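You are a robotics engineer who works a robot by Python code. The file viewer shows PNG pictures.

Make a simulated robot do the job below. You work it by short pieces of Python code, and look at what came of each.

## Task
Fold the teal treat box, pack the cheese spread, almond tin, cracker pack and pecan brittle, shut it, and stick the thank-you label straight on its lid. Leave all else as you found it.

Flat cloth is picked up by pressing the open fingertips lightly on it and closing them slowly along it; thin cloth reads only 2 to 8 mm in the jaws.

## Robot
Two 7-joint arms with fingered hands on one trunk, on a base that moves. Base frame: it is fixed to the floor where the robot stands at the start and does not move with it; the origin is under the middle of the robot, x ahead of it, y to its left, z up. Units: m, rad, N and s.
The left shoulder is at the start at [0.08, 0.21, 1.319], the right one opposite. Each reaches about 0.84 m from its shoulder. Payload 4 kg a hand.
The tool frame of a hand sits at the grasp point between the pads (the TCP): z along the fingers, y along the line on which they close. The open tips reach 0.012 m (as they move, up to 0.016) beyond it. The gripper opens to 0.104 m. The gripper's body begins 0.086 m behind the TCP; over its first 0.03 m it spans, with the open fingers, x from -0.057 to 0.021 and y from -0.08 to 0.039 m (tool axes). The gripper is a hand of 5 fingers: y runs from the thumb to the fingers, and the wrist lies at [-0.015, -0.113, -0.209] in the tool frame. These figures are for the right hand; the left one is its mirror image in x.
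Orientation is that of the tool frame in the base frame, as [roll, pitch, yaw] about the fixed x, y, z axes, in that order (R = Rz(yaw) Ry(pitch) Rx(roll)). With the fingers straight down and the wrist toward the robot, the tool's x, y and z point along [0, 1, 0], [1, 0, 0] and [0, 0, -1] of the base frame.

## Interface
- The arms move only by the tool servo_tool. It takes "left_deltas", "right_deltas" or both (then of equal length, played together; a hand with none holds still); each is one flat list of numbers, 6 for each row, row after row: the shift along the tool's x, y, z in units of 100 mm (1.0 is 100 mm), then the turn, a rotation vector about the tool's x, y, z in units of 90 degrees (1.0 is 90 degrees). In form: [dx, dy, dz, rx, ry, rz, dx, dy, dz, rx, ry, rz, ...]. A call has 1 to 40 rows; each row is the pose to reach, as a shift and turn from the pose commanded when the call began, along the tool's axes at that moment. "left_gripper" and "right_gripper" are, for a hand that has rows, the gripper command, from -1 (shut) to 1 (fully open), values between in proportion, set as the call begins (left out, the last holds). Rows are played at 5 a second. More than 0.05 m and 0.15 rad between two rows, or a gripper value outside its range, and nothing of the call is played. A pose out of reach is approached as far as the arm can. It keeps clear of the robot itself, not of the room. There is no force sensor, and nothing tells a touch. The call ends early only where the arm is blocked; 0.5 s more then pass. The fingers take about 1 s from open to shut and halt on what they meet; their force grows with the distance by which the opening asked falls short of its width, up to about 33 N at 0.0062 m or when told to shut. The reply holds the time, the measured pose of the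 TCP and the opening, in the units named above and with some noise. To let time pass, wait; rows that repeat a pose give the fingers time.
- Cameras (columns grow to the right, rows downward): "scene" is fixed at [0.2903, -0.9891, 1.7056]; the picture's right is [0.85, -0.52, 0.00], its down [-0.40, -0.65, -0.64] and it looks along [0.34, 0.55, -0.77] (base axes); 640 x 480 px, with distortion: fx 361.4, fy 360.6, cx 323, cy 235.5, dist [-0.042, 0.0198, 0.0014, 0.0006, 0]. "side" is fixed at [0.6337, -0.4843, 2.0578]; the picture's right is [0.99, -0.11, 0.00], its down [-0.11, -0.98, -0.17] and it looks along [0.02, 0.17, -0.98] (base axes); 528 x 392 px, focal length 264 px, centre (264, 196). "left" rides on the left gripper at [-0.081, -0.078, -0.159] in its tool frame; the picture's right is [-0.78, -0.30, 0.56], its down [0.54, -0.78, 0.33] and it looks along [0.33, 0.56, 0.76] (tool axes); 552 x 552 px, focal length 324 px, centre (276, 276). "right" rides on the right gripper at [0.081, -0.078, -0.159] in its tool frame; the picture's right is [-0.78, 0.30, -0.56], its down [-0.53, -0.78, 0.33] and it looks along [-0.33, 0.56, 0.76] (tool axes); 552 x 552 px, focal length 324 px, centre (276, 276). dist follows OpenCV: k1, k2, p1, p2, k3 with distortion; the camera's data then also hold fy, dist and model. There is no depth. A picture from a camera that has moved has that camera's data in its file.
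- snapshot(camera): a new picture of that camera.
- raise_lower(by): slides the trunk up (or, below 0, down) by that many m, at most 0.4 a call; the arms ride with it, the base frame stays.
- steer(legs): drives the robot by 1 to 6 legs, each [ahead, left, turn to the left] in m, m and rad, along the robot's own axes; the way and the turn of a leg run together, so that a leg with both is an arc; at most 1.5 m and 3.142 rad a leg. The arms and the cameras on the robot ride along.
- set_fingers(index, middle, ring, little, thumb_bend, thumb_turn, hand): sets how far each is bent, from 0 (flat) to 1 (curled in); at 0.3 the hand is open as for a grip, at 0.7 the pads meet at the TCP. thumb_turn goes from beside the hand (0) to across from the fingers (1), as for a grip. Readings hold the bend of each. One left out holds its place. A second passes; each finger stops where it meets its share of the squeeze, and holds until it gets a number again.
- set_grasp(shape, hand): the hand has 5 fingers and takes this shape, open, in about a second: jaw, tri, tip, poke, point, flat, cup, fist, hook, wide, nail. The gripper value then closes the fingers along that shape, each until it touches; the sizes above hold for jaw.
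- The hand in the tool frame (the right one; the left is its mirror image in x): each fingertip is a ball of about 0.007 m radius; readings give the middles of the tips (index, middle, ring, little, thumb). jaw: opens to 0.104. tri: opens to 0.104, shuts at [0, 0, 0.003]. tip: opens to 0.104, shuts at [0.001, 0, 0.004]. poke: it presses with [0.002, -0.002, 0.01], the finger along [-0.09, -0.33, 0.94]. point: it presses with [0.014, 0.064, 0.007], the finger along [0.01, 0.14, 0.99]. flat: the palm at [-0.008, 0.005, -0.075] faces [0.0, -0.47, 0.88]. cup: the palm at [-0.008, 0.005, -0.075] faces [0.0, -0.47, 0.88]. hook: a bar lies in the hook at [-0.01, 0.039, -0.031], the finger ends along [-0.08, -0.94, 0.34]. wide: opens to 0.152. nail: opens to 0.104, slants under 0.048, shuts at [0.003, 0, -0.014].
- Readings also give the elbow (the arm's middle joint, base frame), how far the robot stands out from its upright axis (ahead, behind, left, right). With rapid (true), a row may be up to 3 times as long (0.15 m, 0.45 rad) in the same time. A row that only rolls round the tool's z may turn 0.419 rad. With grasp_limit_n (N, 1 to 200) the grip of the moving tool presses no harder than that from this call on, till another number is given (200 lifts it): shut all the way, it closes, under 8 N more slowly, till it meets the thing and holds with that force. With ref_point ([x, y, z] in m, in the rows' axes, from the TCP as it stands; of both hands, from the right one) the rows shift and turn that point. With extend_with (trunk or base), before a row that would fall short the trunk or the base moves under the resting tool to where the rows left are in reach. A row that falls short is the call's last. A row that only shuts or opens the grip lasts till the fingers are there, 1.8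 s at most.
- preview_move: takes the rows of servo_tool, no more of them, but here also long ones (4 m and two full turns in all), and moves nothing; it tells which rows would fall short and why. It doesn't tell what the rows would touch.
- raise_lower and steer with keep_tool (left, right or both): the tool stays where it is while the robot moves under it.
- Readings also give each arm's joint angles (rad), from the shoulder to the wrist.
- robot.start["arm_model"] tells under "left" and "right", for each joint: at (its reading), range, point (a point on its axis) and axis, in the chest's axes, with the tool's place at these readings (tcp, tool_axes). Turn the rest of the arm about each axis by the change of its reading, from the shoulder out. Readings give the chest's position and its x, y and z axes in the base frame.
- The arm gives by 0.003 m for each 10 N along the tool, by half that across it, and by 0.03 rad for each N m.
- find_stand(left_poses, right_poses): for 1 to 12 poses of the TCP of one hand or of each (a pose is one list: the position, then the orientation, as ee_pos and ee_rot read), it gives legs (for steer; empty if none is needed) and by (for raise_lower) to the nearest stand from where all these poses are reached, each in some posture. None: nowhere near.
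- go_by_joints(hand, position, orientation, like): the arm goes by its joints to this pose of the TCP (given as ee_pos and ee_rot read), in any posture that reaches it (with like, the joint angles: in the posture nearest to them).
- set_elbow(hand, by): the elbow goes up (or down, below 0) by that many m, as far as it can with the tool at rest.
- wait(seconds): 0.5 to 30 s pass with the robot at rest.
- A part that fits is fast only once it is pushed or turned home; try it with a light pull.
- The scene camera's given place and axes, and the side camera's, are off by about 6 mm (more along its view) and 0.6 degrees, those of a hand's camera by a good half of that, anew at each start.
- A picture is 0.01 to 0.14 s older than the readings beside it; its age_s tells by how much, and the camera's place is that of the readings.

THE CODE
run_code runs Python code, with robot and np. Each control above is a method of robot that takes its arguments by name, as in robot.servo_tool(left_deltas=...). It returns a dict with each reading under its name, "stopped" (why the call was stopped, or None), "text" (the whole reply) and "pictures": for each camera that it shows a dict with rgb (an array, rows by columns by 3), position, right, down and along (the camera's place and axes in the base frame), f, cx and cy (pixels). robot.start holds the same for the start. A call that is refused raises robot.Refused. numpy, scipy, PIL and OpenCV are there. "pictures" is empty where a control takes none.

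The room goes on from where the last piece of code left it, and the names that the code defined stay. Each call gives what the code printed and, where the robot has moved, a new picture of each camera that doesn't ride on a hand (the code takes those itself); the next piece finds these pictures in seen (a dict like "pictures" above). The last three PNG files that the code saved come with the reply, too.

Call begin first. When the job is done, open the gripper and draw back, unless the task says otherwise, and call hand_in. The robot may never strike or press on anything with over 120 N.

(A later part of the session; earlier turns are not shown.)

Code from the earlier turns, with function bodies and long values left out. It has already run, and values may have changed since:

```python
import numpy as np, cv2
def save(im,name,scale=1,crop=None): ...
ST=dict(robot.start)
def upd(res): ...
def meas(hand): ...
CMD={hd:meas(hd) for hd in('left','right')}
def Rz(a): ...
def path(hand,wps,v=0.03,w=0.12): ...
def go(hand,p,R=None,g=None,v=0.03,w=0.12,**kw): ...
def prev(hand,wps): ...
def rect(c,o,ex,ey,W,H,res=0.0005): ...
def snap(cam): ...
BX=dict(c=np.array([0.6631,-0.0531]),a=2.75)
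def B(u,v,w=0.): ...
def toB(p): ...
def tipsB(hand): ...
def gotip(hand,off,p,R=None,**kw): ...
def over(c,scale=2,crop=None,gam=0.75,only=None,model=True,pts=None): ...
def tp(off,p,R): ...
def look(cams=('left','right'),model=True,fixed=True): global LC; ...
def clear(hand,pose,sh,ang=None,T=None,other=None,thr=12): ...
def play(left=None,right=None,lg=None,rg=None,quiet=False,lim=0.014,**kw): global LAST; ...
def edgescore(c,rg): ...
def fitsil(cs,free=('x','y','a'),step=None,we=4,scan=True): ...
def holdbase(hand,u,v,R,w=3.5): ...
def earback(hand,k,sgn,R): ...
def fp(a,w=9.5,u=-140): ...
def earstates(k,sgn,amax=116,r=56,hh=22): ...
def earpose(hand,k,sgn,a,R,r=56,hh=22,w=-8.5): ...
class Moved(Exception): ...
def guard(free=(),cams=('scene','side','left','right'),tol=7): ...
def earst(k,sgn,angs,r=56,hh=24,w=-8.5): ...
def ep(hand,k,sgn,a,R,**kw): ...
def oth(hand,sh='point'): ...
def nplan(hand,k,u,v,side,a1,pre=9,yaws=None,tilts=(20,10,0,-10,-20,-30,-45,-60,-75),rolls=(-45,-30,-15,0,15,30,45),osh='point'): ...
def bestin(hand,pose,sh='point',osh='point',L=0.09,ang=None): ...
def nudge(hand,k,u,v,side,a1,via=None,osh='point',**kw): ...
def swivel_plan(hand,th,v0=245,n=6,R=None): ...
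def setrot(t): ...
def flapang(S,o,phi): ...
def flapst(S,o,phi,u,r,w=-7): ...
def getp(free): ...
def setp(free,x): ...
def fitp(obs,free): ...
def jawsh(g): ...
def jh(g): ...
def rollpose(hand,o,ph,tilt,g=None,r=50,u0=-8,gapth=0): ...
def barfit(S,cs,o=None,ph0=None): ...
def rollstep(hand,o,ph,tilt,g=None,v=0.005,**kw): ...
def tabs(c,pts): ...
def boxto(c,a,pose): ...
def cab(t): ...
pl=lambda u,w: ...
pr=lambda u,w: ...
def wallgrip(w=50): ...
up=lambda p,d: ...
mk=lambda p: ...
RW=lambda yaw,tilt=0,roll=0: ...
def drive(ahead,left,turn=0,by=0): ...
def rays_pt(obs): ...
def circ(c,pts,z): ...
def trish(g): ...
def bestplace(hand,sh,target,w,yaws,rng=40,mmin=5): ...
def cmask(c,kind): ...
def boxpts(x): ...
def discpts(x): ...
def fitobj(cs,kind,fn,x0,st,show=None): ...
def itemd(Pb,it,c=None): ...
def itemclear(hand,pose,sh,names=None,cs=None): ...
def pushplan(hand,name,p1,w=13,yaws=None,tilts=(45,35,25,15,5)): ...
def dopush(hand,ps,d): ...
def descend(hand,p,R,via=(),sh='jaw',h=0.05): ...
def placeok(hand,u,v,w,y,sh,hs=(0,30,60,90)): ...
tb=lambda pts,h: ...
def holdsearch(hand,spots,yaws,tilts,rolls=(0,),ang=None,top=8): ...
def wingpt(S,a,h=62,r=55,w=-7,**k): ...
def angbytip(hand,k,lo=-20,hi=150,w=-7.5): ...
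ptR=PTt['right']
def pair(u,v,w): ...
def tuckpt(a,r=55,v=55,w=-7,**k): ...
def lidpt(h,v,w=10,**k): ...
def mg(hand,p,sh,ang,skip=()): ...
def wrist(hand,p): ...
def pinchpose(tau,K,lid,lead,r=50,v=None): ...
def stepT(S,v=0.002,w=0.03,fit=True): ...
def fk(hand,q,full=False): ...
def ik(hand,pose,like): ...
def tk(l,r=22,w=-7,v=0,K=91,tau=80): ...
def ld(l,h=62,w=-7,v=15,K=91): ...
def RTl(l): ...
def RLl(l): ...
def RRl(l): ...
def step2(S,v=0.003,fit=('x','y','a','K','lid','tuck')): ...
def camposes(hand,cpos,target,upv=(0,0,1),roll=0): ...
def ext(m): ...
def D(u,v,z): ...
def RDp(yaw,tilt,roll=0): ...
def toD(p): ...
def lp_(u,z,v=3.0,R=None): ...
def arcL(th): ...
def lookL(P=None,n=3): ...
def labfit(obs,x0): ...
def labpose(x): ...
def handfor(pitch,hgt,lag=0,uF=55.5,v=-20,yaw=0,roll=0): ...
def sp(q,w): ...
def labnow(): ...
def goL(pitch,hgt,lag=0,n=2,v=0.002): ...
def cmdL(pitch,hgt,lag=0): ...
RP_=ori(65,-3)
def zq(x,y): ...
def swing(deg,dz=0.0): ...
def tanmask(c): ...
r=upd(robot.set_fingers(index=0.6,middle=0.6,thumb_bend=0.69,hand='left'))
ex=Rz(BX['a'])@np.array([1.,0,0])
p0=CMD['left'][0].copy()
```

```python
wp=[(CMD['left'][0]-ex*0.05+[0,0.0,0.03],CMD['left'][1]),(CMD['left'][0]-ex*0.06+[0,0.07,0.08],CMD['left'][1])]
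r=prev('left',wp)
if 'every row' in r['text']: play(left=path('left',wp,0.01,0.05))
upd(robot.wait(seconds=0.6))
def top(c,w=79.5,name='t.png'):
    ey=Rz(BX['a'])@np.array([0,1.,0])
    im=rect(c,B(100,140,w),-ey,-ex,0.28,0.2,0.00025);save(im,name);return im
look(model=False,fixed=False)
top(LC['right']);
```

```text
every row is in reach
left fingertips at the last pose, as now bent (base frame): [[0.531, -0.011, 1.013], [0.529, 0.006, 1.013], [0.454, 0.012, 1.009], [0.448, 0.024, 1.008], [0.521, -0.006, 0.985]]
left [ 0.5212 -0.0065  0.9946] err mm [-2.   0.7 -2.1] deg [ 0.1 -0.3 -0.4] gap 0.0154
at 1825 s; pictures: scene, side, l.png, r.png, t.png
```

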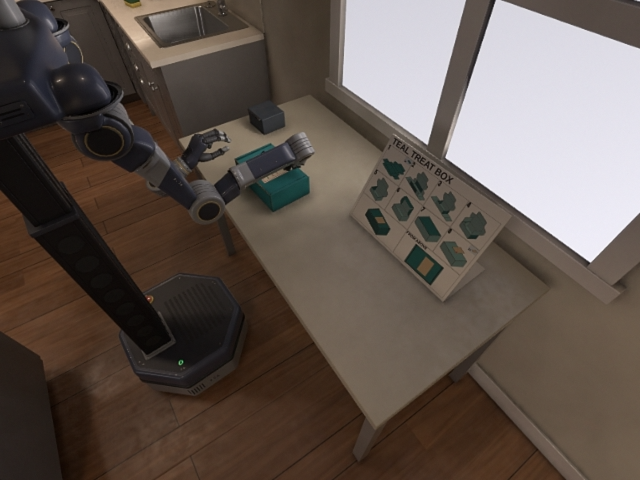

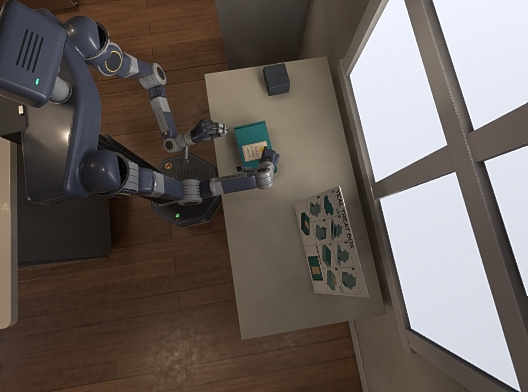

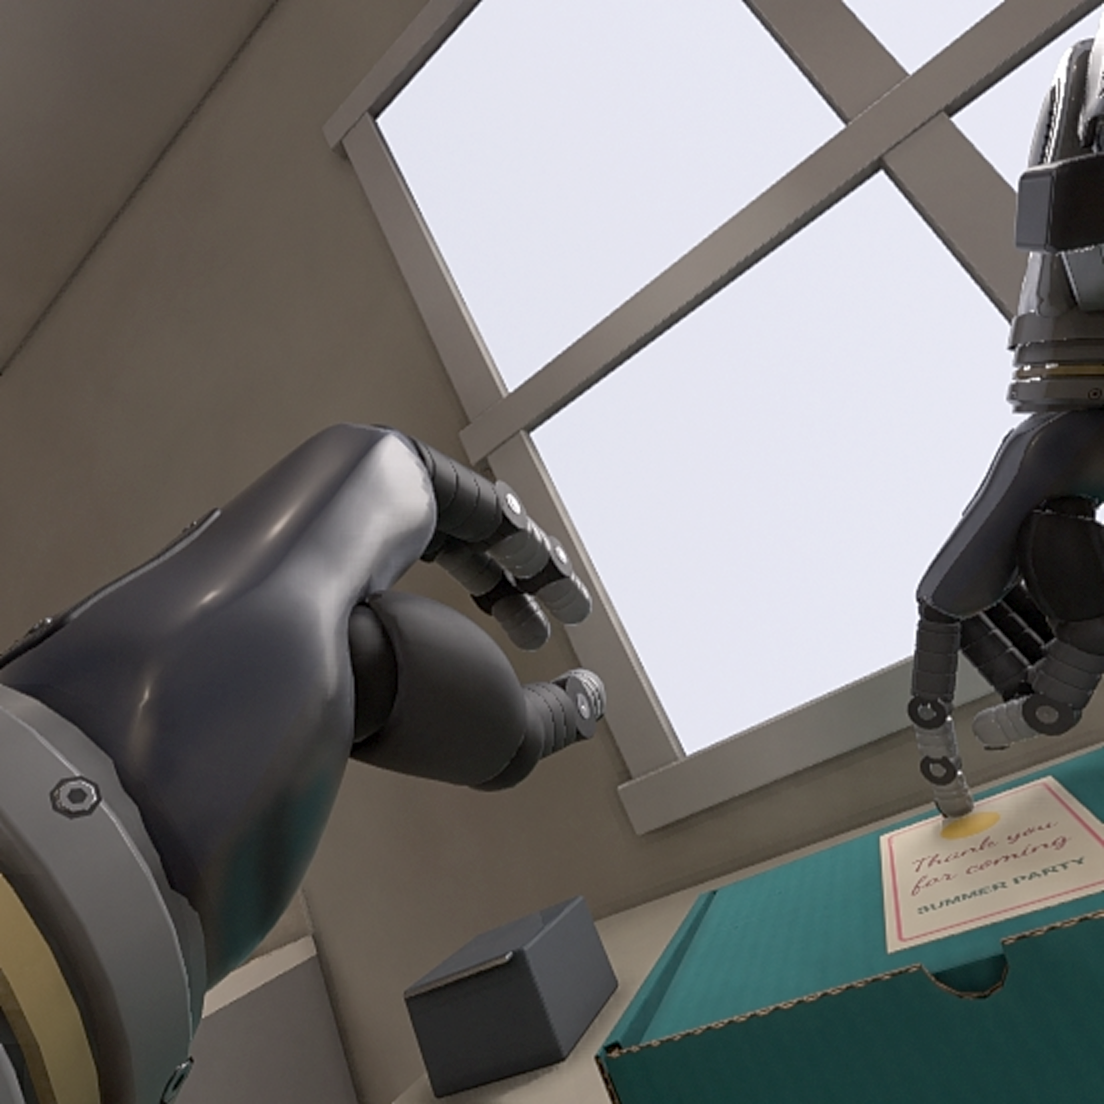

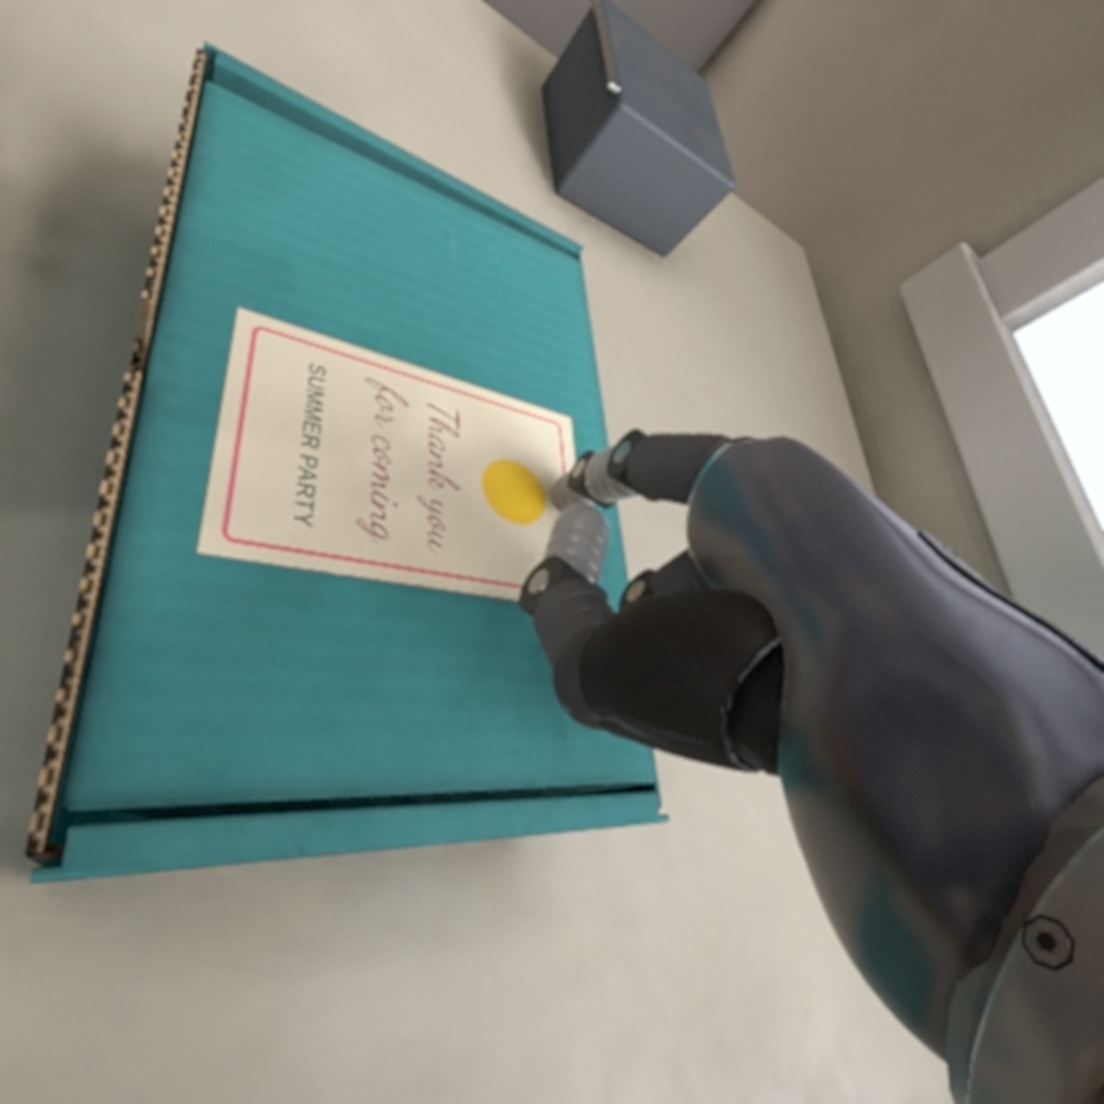

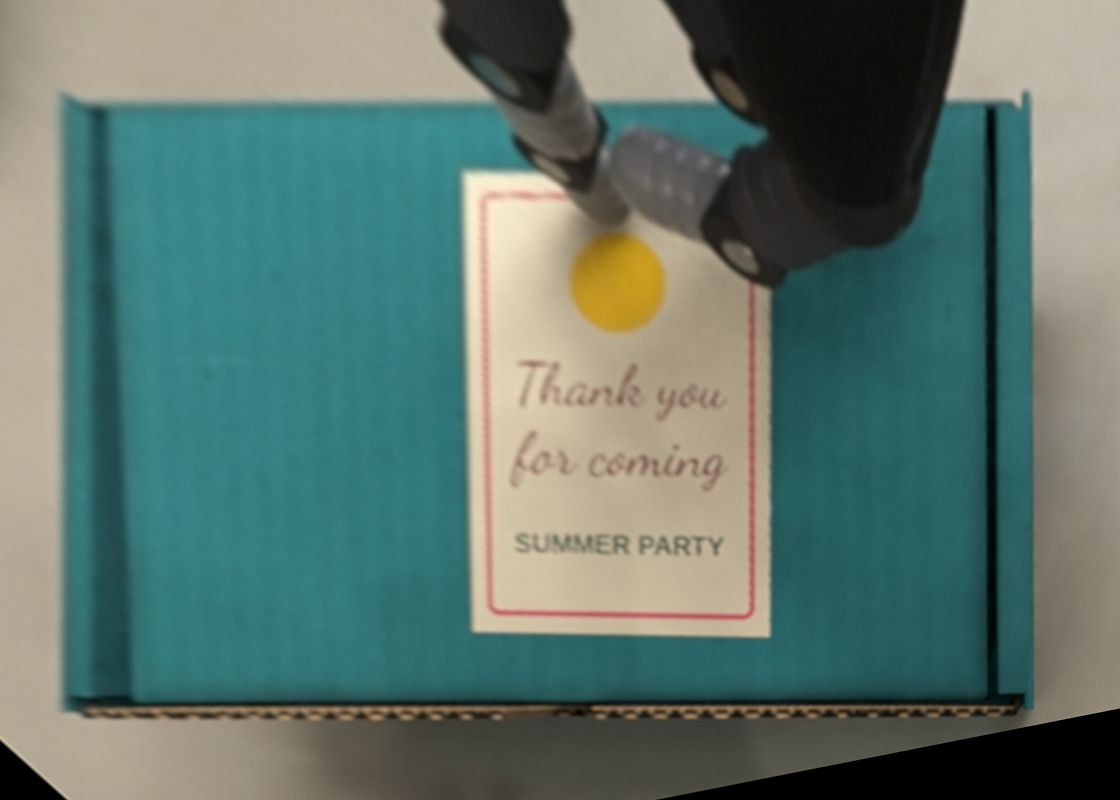

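```python
go('right',CMD['right'][0]+[0,0,0.015],v=0.004,quiet=True)
r=prev('right',[tp(ptR,B(-50,-16,95),RP_),tp(ptR,B(-50,14,95),RP_),tp(ptR,B(-50,-46,95),RP_)])
def tipm(n=3):
    o=[]
    for i in range(n):
        upd(robot.wait(seconds=0.5)) if i==0 else upd(robot.snapshot(camera='side'))
        p,R=meas('right');o.append(toB(p+R@ptR))
    return np.mean(o,0)
def tap(u,v,R=None,depth=3.5,wmin=72):
    R=RP_ if R is None else R
    ws=80.5-(75-u)/148*SINK+7
    gotip('right',ptR,B(u,v,ws+8),R,v=0.012,quiet=True)
    b=tipm()-np.array([u,v,ws+8])
    w=ws-depth+1
    while True:
        gotip('right',ptR,B(u-b[0],v-b[1],w-b[2]),R,v=0.004,quiet=True)
        m=tipm();lag=m[2]-w
        if lag>=depth-0.7 or w<wmin: break
        w-=min(2.5,depth-lag)
    print('tap',u,v,'tip',np.round(m,1),'lag',round(lag,1),'exp',round(ws,1))
    gotip('right',ptR,B(u,v,ws+9),R,v=0.006,quiet=True)
SINK=5
for u in (50,36,22,8): tap(u,-16)
look(model=False,fixed=False);top(LC['right'],78);
```

```text
every row is in reach
right fingertips at the last pose, as now bent (base frame): [[0.602, -0.099, 0.895], [0.601, -0.176, 0.949], [0.615, -0.184, 0.953], [0.626, -0.187, 0.958], [0.587, -0.13, 0.92]]
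tap 50 -16 tip [ 49.9 -14.4  85.5] lag 3.7 exp 86.7
tap 36 -16 tip [ 35.4 -16.2  86.4] lag 3.5 exp 86.2
tap 22 -16 tip [ 23.7 -14.6  84.7] lag 4.1 exp 85.7
tap 8 -16 tip [  8.4 -16.6  85.1] lag 4.8 exp 85.2
at 1846 s; pictures: scene, side, l.png, r.png, t.png
```

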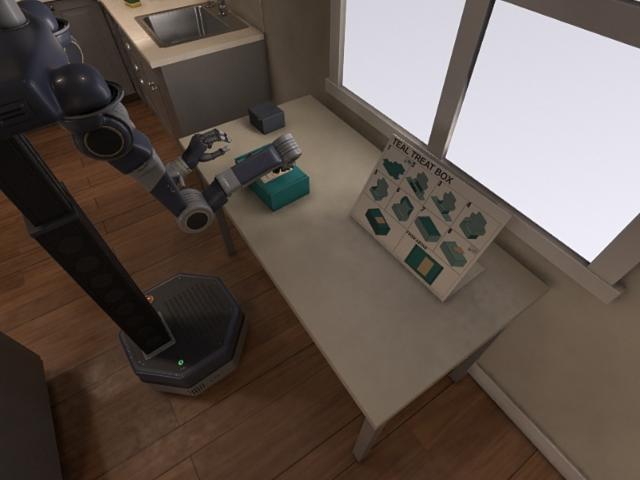

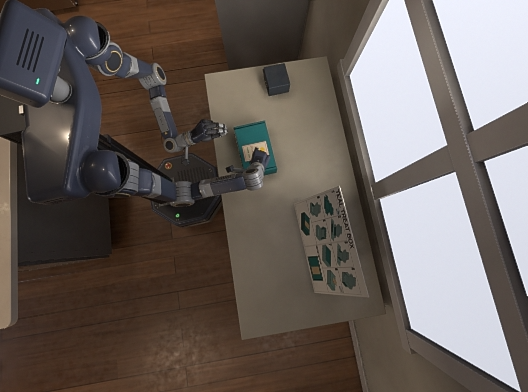

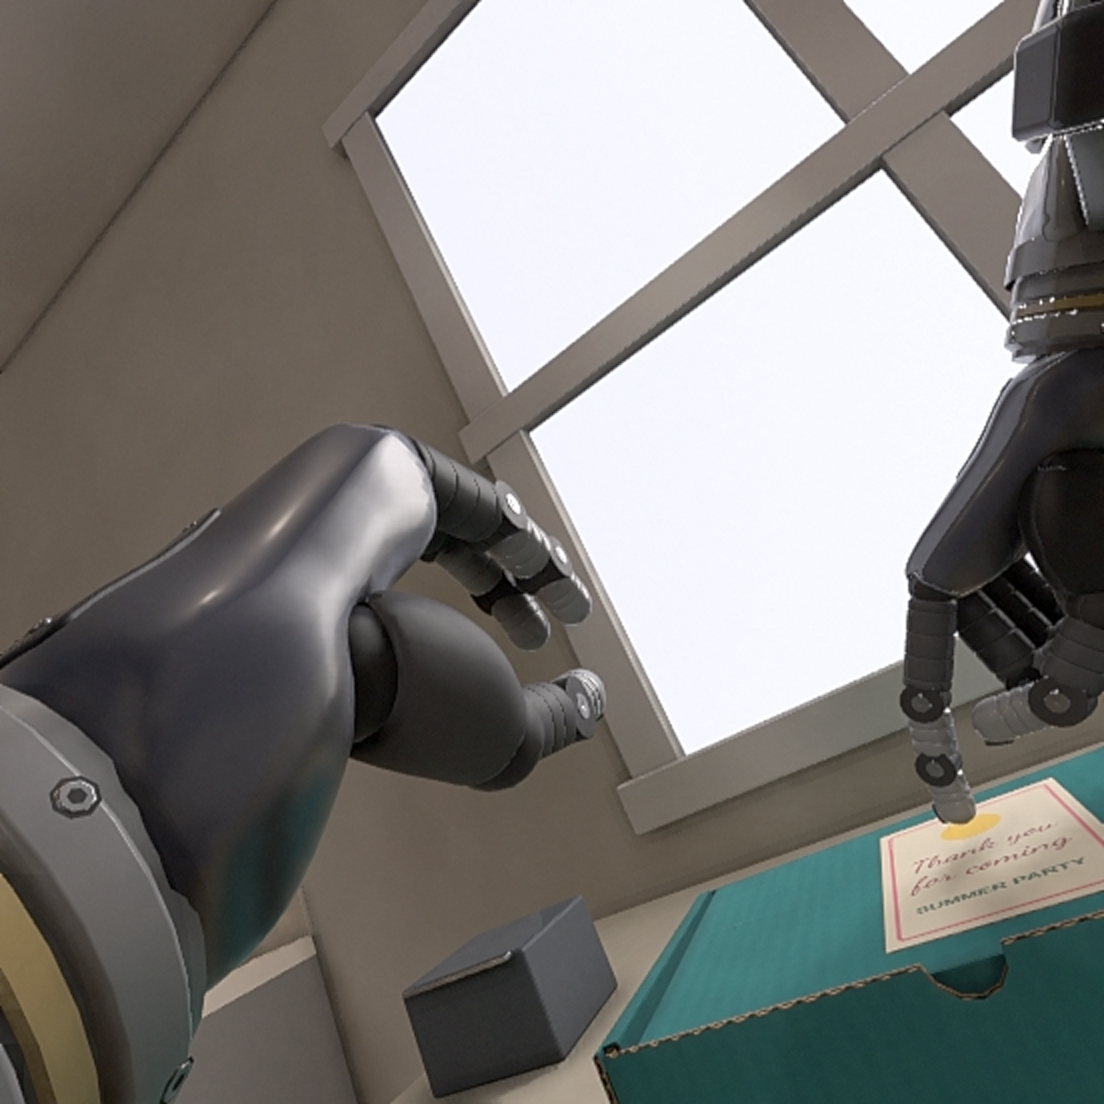

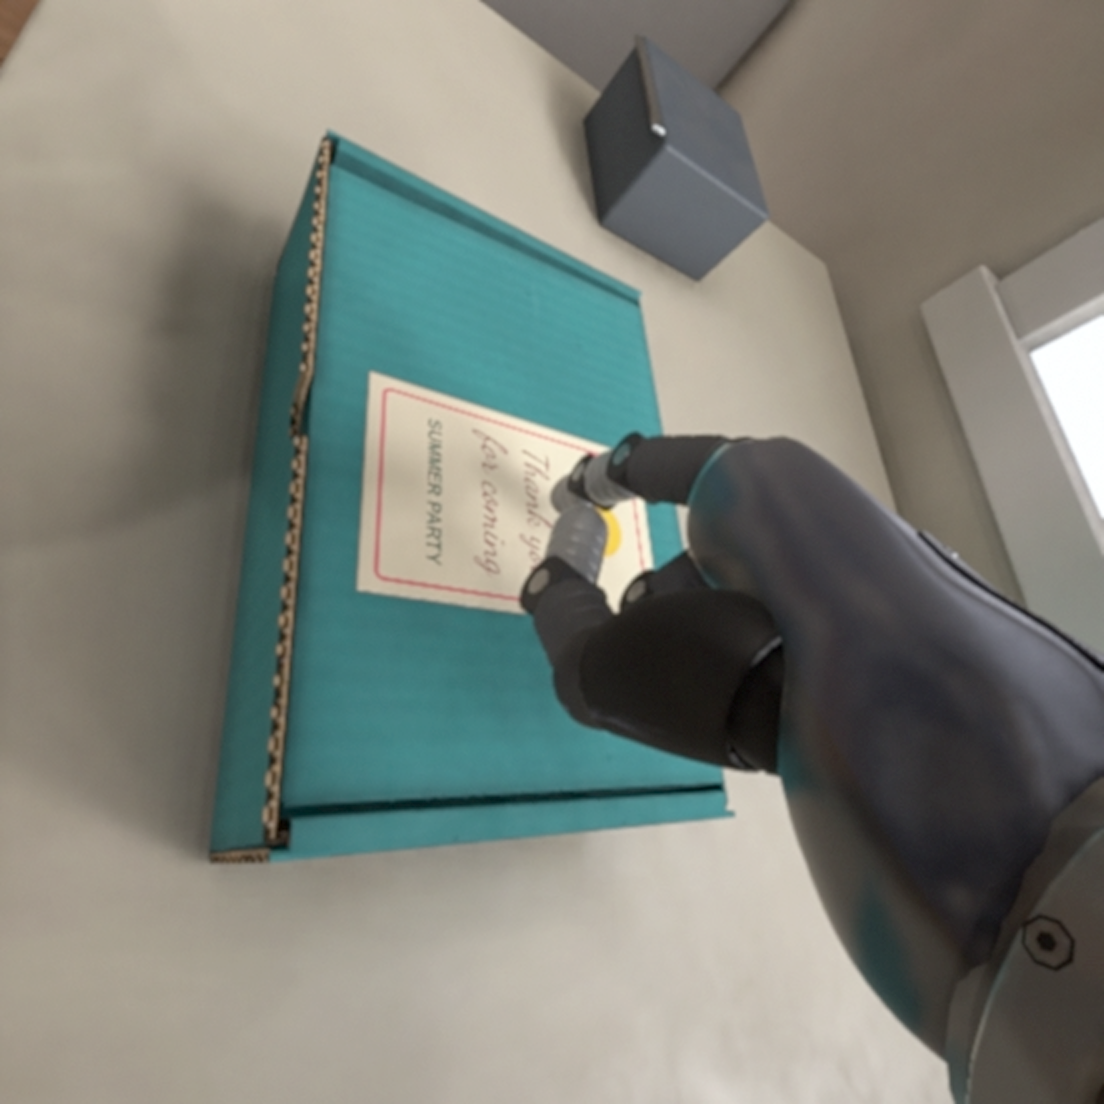

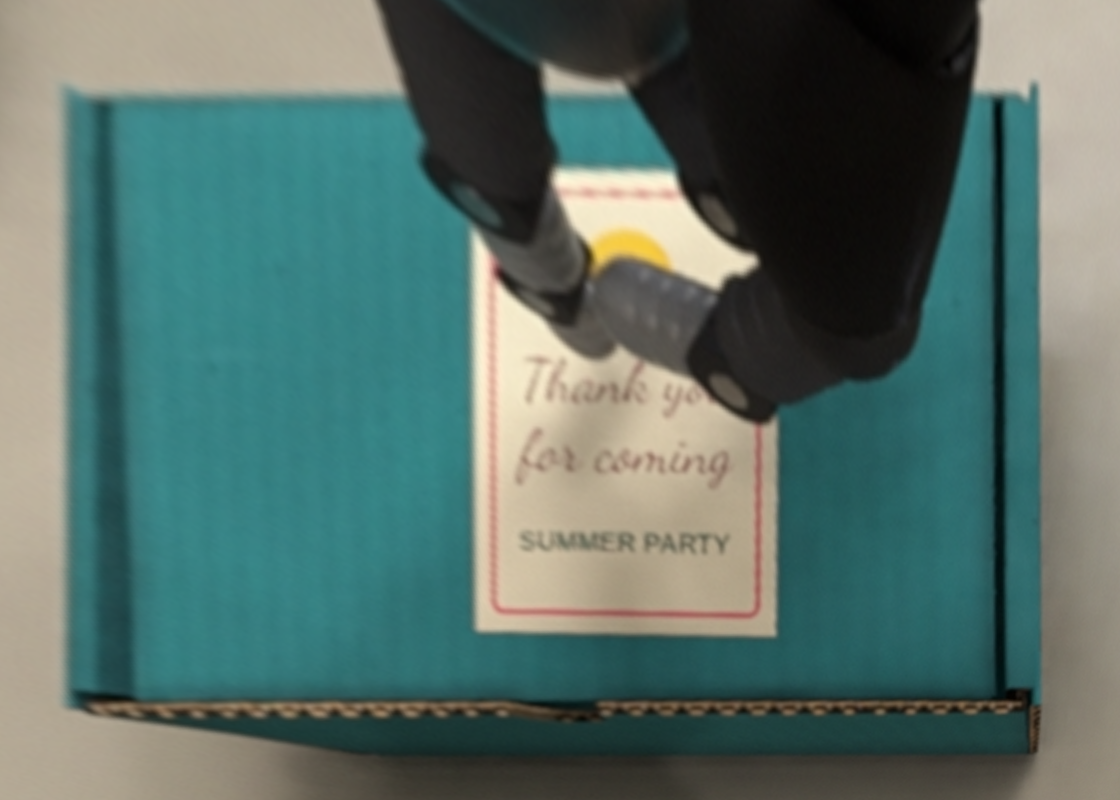

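```python
print(clear('right',tp(ptR,B(-50,14,85),RP_),'point',other=('left',CMD['left'],'tri'),thr=40))
for u in (-6,-20,-34,-48): tap(u,-16)
look(model=False,fixed=False);top(LC['right'],78);
```

```text
Traceback (most recent call last):
  File "code255", line 1, in <module>
    print(clear('right',tp(ptR,B(-50,14,85),RP_),'point',other=('left',CMD['left'],'tri'),thr=40))
          ~~~~~^^^^^^^^^^^^^^^^^^^^^^^^^^^^^^^^^^^^^^^^^^^^^^^^^^^^^^^^^^^^^^^^^^^^^^^^^^^^^^^^^^
  File "code46", line 52, in clear
    N2,P2,R2,_=handpts(*other);D=np.linalg.norm(Pw[:,None]-P2[None],axis=-1)*1000-R2[None];add('other',D.min(1))
               ~~~~~~~^^^^^^^^
  File "code46", line 22, in handpts
    for nm,a,b,r in capsules(sh):
                    ~~~~~~~~^^^^
  File "code46", line 9, in capsules
    f,t=SH[sh] if isinstance(sh,str) else sh;C=[]
        ~~^^^^
KeyError: 'tri'
at 1846 s; pictures: none, as the robot has not moved
```

```python
c_=clear('right',tp(ptR,B(-50,14,85),RP_),'point',other=('left',CMD['left'],trish(-0.7)),thr=40);print(c_)
if all(v>20 for k,v in c_.items() if 'other' in k):
    for u in (-6,-20,-34,-48): tap(u,-16)
look(model=False,fixed=False);top(LC['right'],78);
```

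```text
{'idx3/lid': -6, 'idx2/lid': 9, 'idx3/tuck': 15, 'th2/tuck': 15, 'th2/lid': 16, 'th3/lid': 17, 'th3/tuck': 17, 'th2/F': 18, 'idx3/F': 20, 'th3/F': 20, 'idx2/tuck': 21, 'mid2/lid': 23, 'mid1/lid': 23, 'mid3/lid': 24, 'mid2/tuck': 25, 'mid3/tuck': 26, 'idx2/F': 27, 'ring1/lid': 27, 'ring2/lid': 27, 'ring3/lid': 28, 'mid2/F': 31, 'idx1/lid': 31, 'mid3/F': 32, 'mid1/tuck': 32, 'th1/lid': 36, 'ring2/tuck': 36, 'th1/tuck': 36, 'idx1/tuck': 36, 'ring3/tuck': 37, 'th1/F': 38, 'mid1/F': 38, 'lit1/lid': 39, 'lit2/lid': 39, 'lit3/lid': 40}
tap -6 -16 tip [ -7.  -16.8  83.8] lag 3.4 exp 84.8
tap -20 -16 tip [-20.8 -16.3  84.7] lag 4.0 exp 84.3
tap -34 -16 tip [-33.3 -15.1  84. ] lag 3.7 exp 83.8
tap -48 -16 tip [-48.6 -15.2  84. ] lag 3.2 exp 83.3
at 1865 s; pictures: scene, side, l.png, r.png, t.png
```

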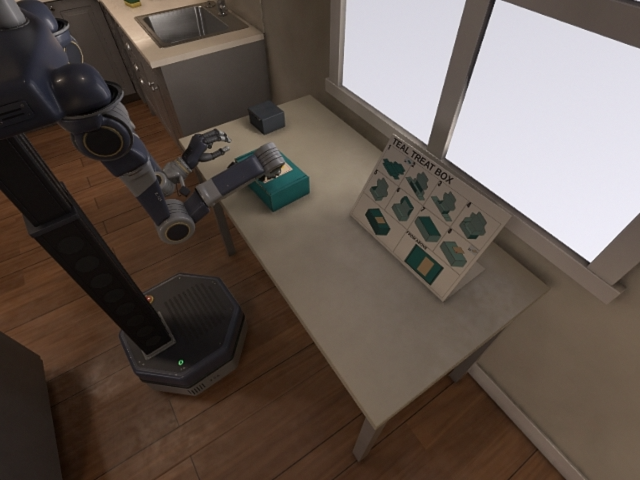

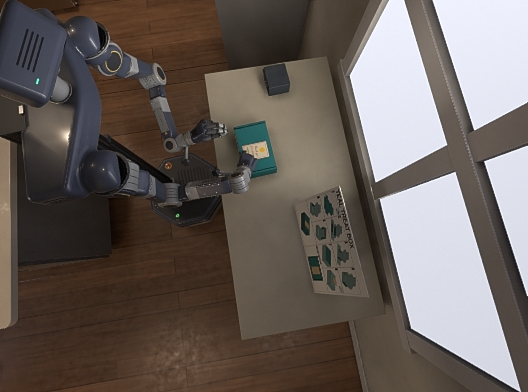

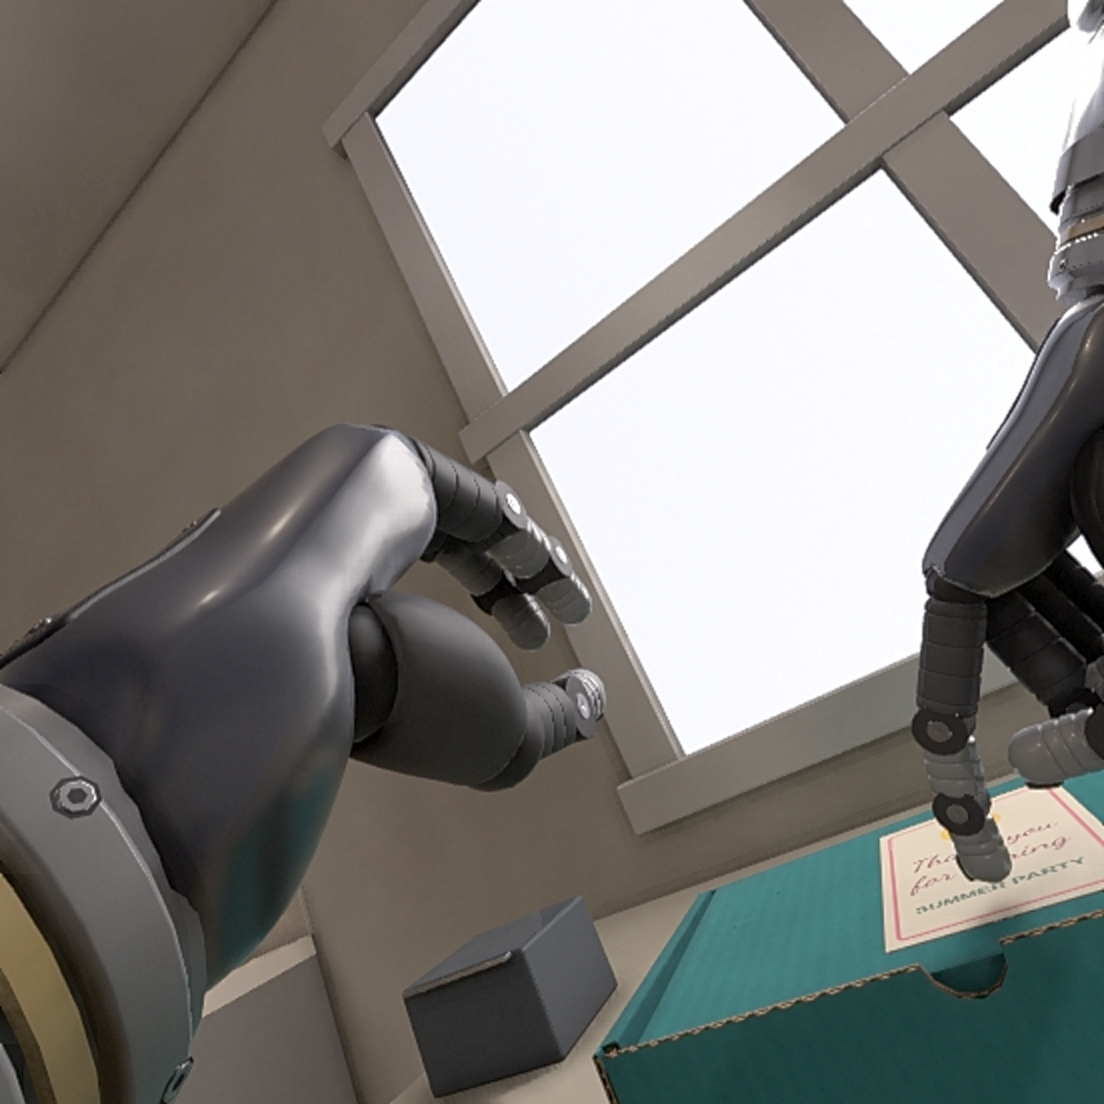

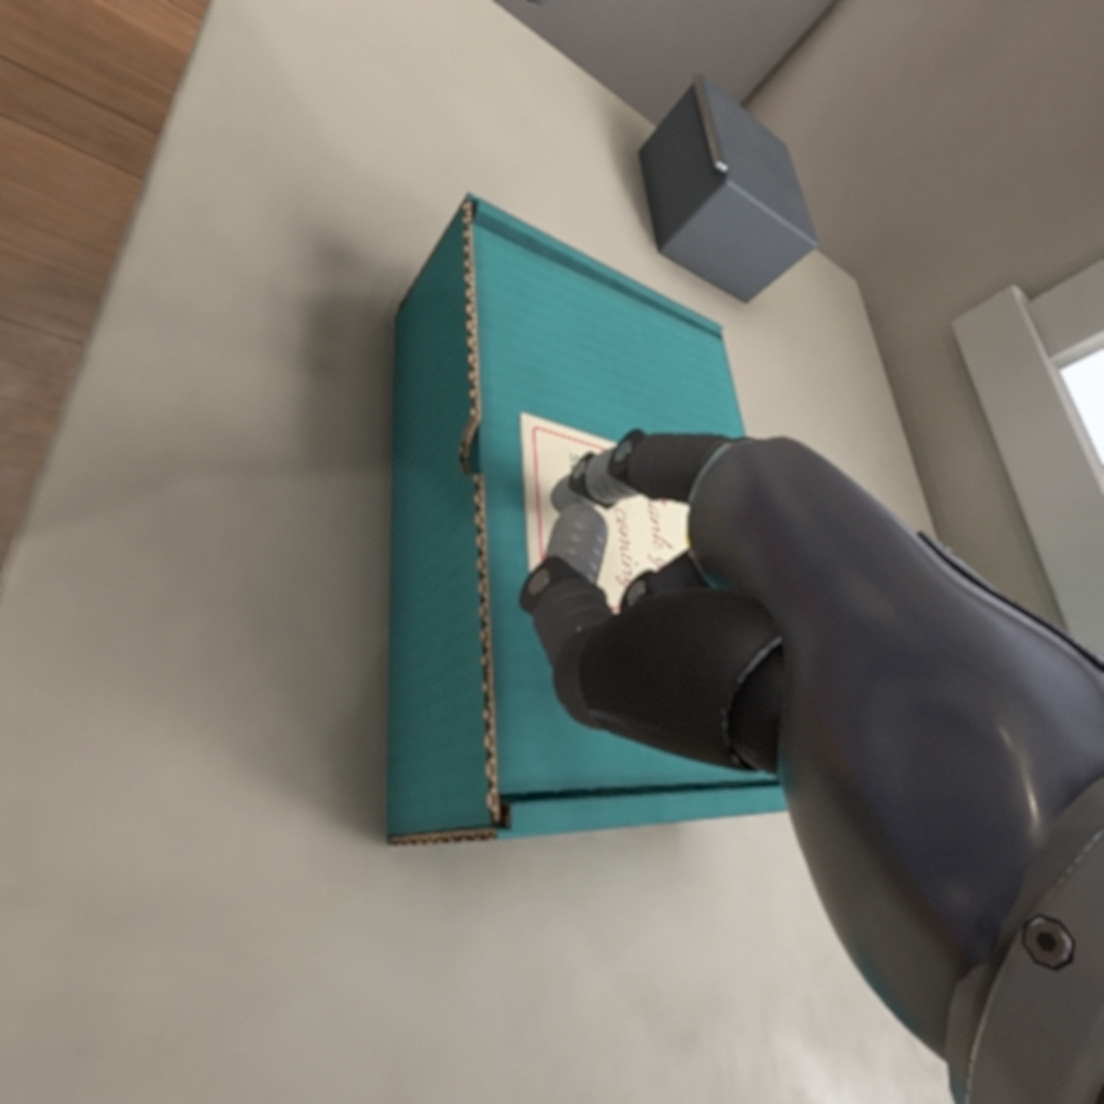

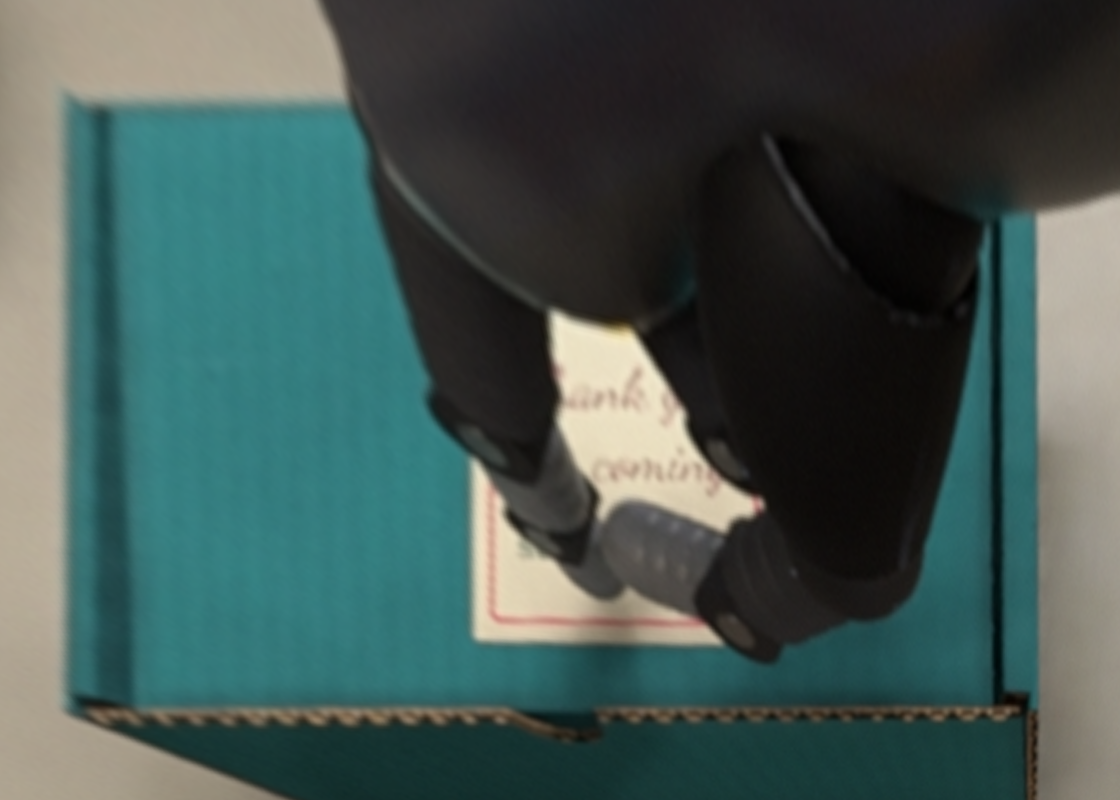

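```python
for u in (-48,-29,-10,10,29,49): tap(u,12,depth=4)
for u in (49,29,10,-10,-29,-48): tap(u,-45,depth=4)
look(model=False,fixed=False);top(LC['right'],78);
```

```text
tap -48 12 tip [-47.5  12.5  83.2] lag 4.2 exp 83.3
tap -29 12 tip [-27.   13.1  84.3] lag 4.8 exp 84.0
tap -10 12 tip [-10.1  12.   84.4] lag 4.1 exp 84.6
tap 10 12 tip [ 9.4 11.7 85.7] lag 3.4 exp 85.3
tap 29 12 tip [29.1 11.6 84.2] lag 3.4 exp 85.9
tap 49 12 tip [47.8 10.8 86.2] lag 5.1 exp 86.6
tap 49 -45 tip [ 50.6 -45.5  86.4] lag 4.0 exp 86.6
tap 29 -45 tip [ 30.  -45.6  86. ] lag 3.9 exp 85.9
tap 10 -45 tip [ 11.1 -45.9  84.7] lag 4.8 exp 85.3
tap -10 -45 tip [ -9.2 -45.7  85.4] lag 3.8 exp 84.6
tap -29 -45 tip [-28.8 -46.   84.9] lag 3.9 exp 84.0
tap -48 -45 tip [-47.9 -44.3  83.2] lag 4.1 exp 83.3
at 1922 s; pictures: scene, side, l.png, r.png, t.png
```

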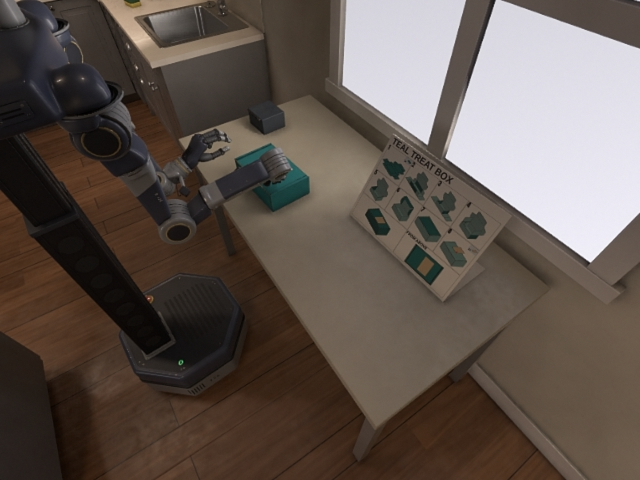

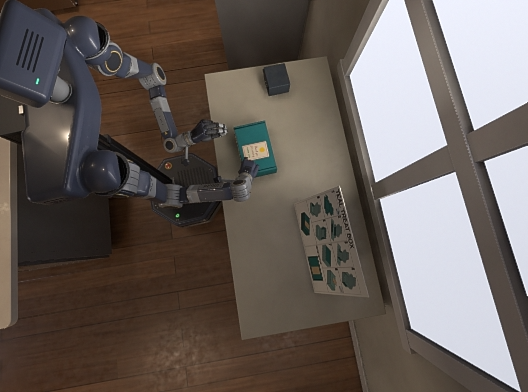

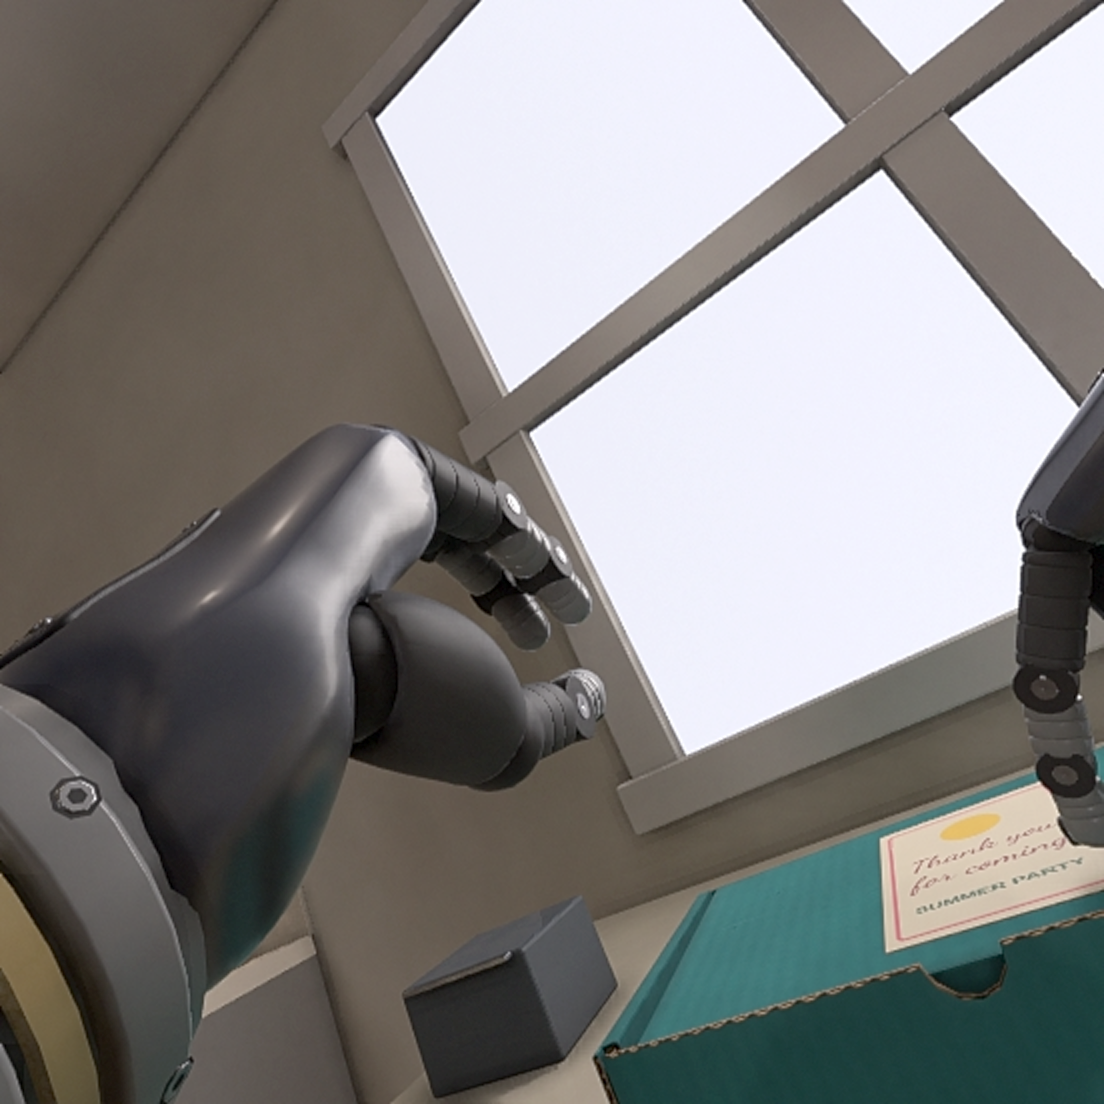

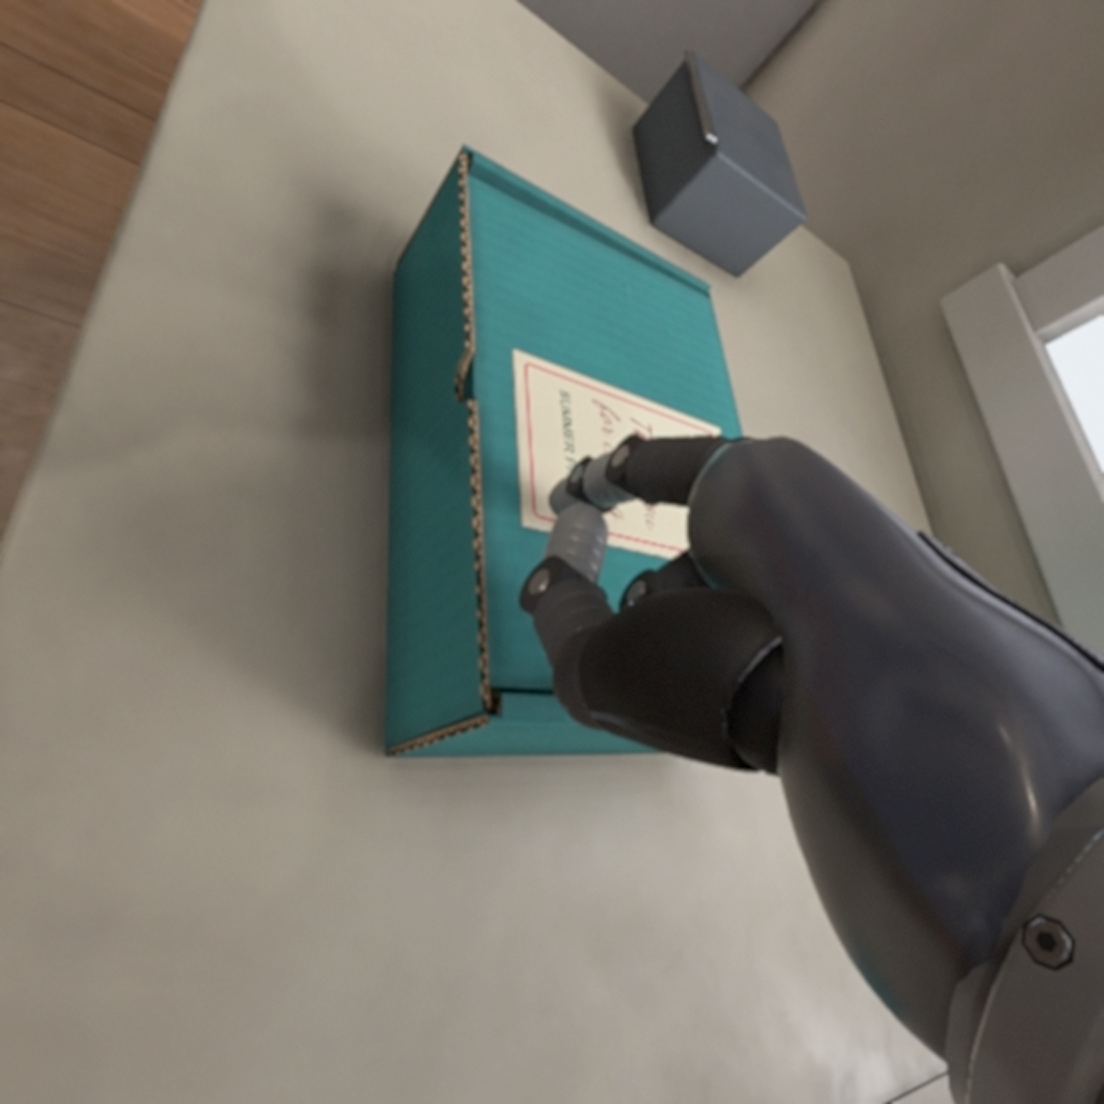

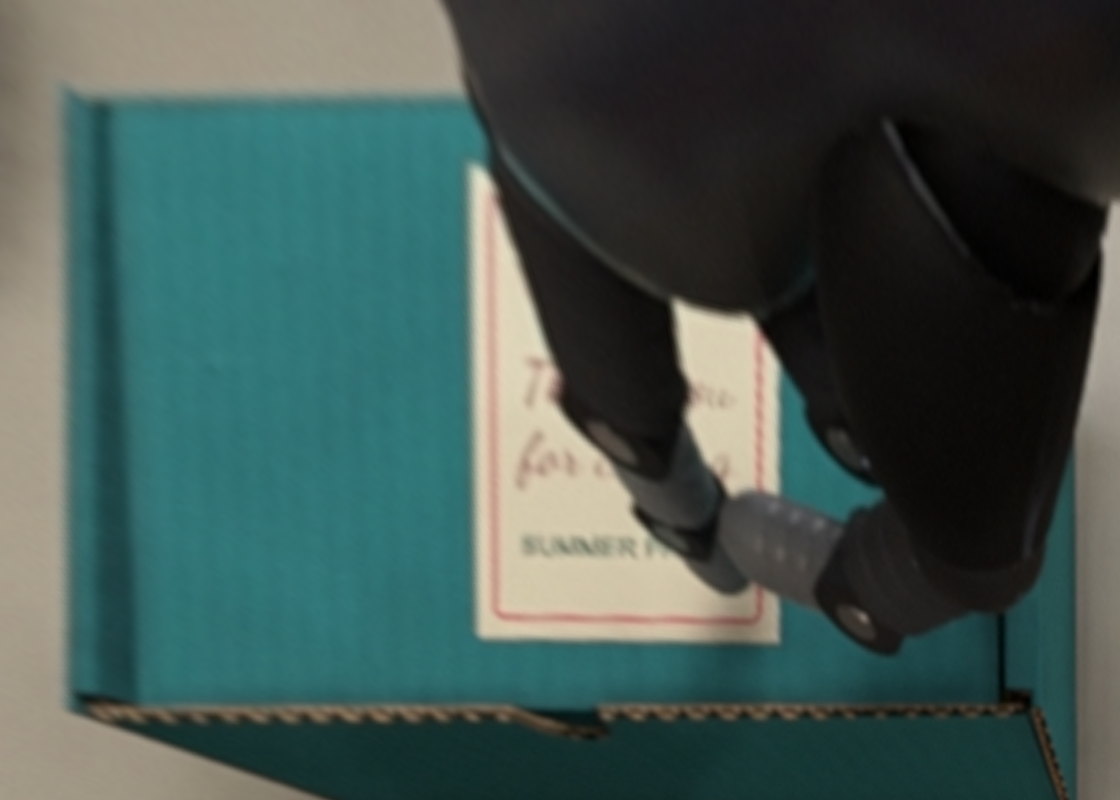

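```python
for u in (-41,-13,0,15,43): tap(u,-16,depth=5.5,wmin=70)
gotip('right',ptR,B(30,-16,97),RP_,v=0.012,quiet=True);b=tipm()-np.array([30,-16,97])
ca=snap('left')
gotip('right',ptR,B(30-b[0],-16-b[1],83.2-b[2]),RP_,v=0.004,quiet=True);print(tipm())
gotip('right',ptR,B(20-b[0],-16-b[1],82.9-b[2]),RP_,v=0.001,quiet=True);print(tipm(),tipsB('right')[0])
gotip('right',ptR,B(20,-16,100),RP_,v=0.004,quiet=True);upd(robot.wait(seconds=0.5))
cb=snap('left')
save(np.vstack([over(c,5,(290,370,552,552),model=False) for c in (ca,cb)]),'d.png')
```

```text
tap -41 -16 tip [-40.7 -15.   83.2] lag 6.1 exp 83.6
tap -13 -16 tip [-13.  -15.7  85. ] lag 5.8 exp 84.5
tap 0 -16 tip [  1.3 -13.4  84.7] lag 5.6 exp 85.0
tap 15 -16 tip [ 15.5 -16.3  85.1] lag 5.5 exp 85.5
tap 43 -16 tip [ 43.2 -14.9  86.4] lag 6.4 exp 86.4
[ 30.3719 -17.2253  85.7477]
[ 21.3335 -16.5036  86.951 ] [ 21.5 -17.   86.3]
at 1955 s; pictures: scene, side, d.png
```

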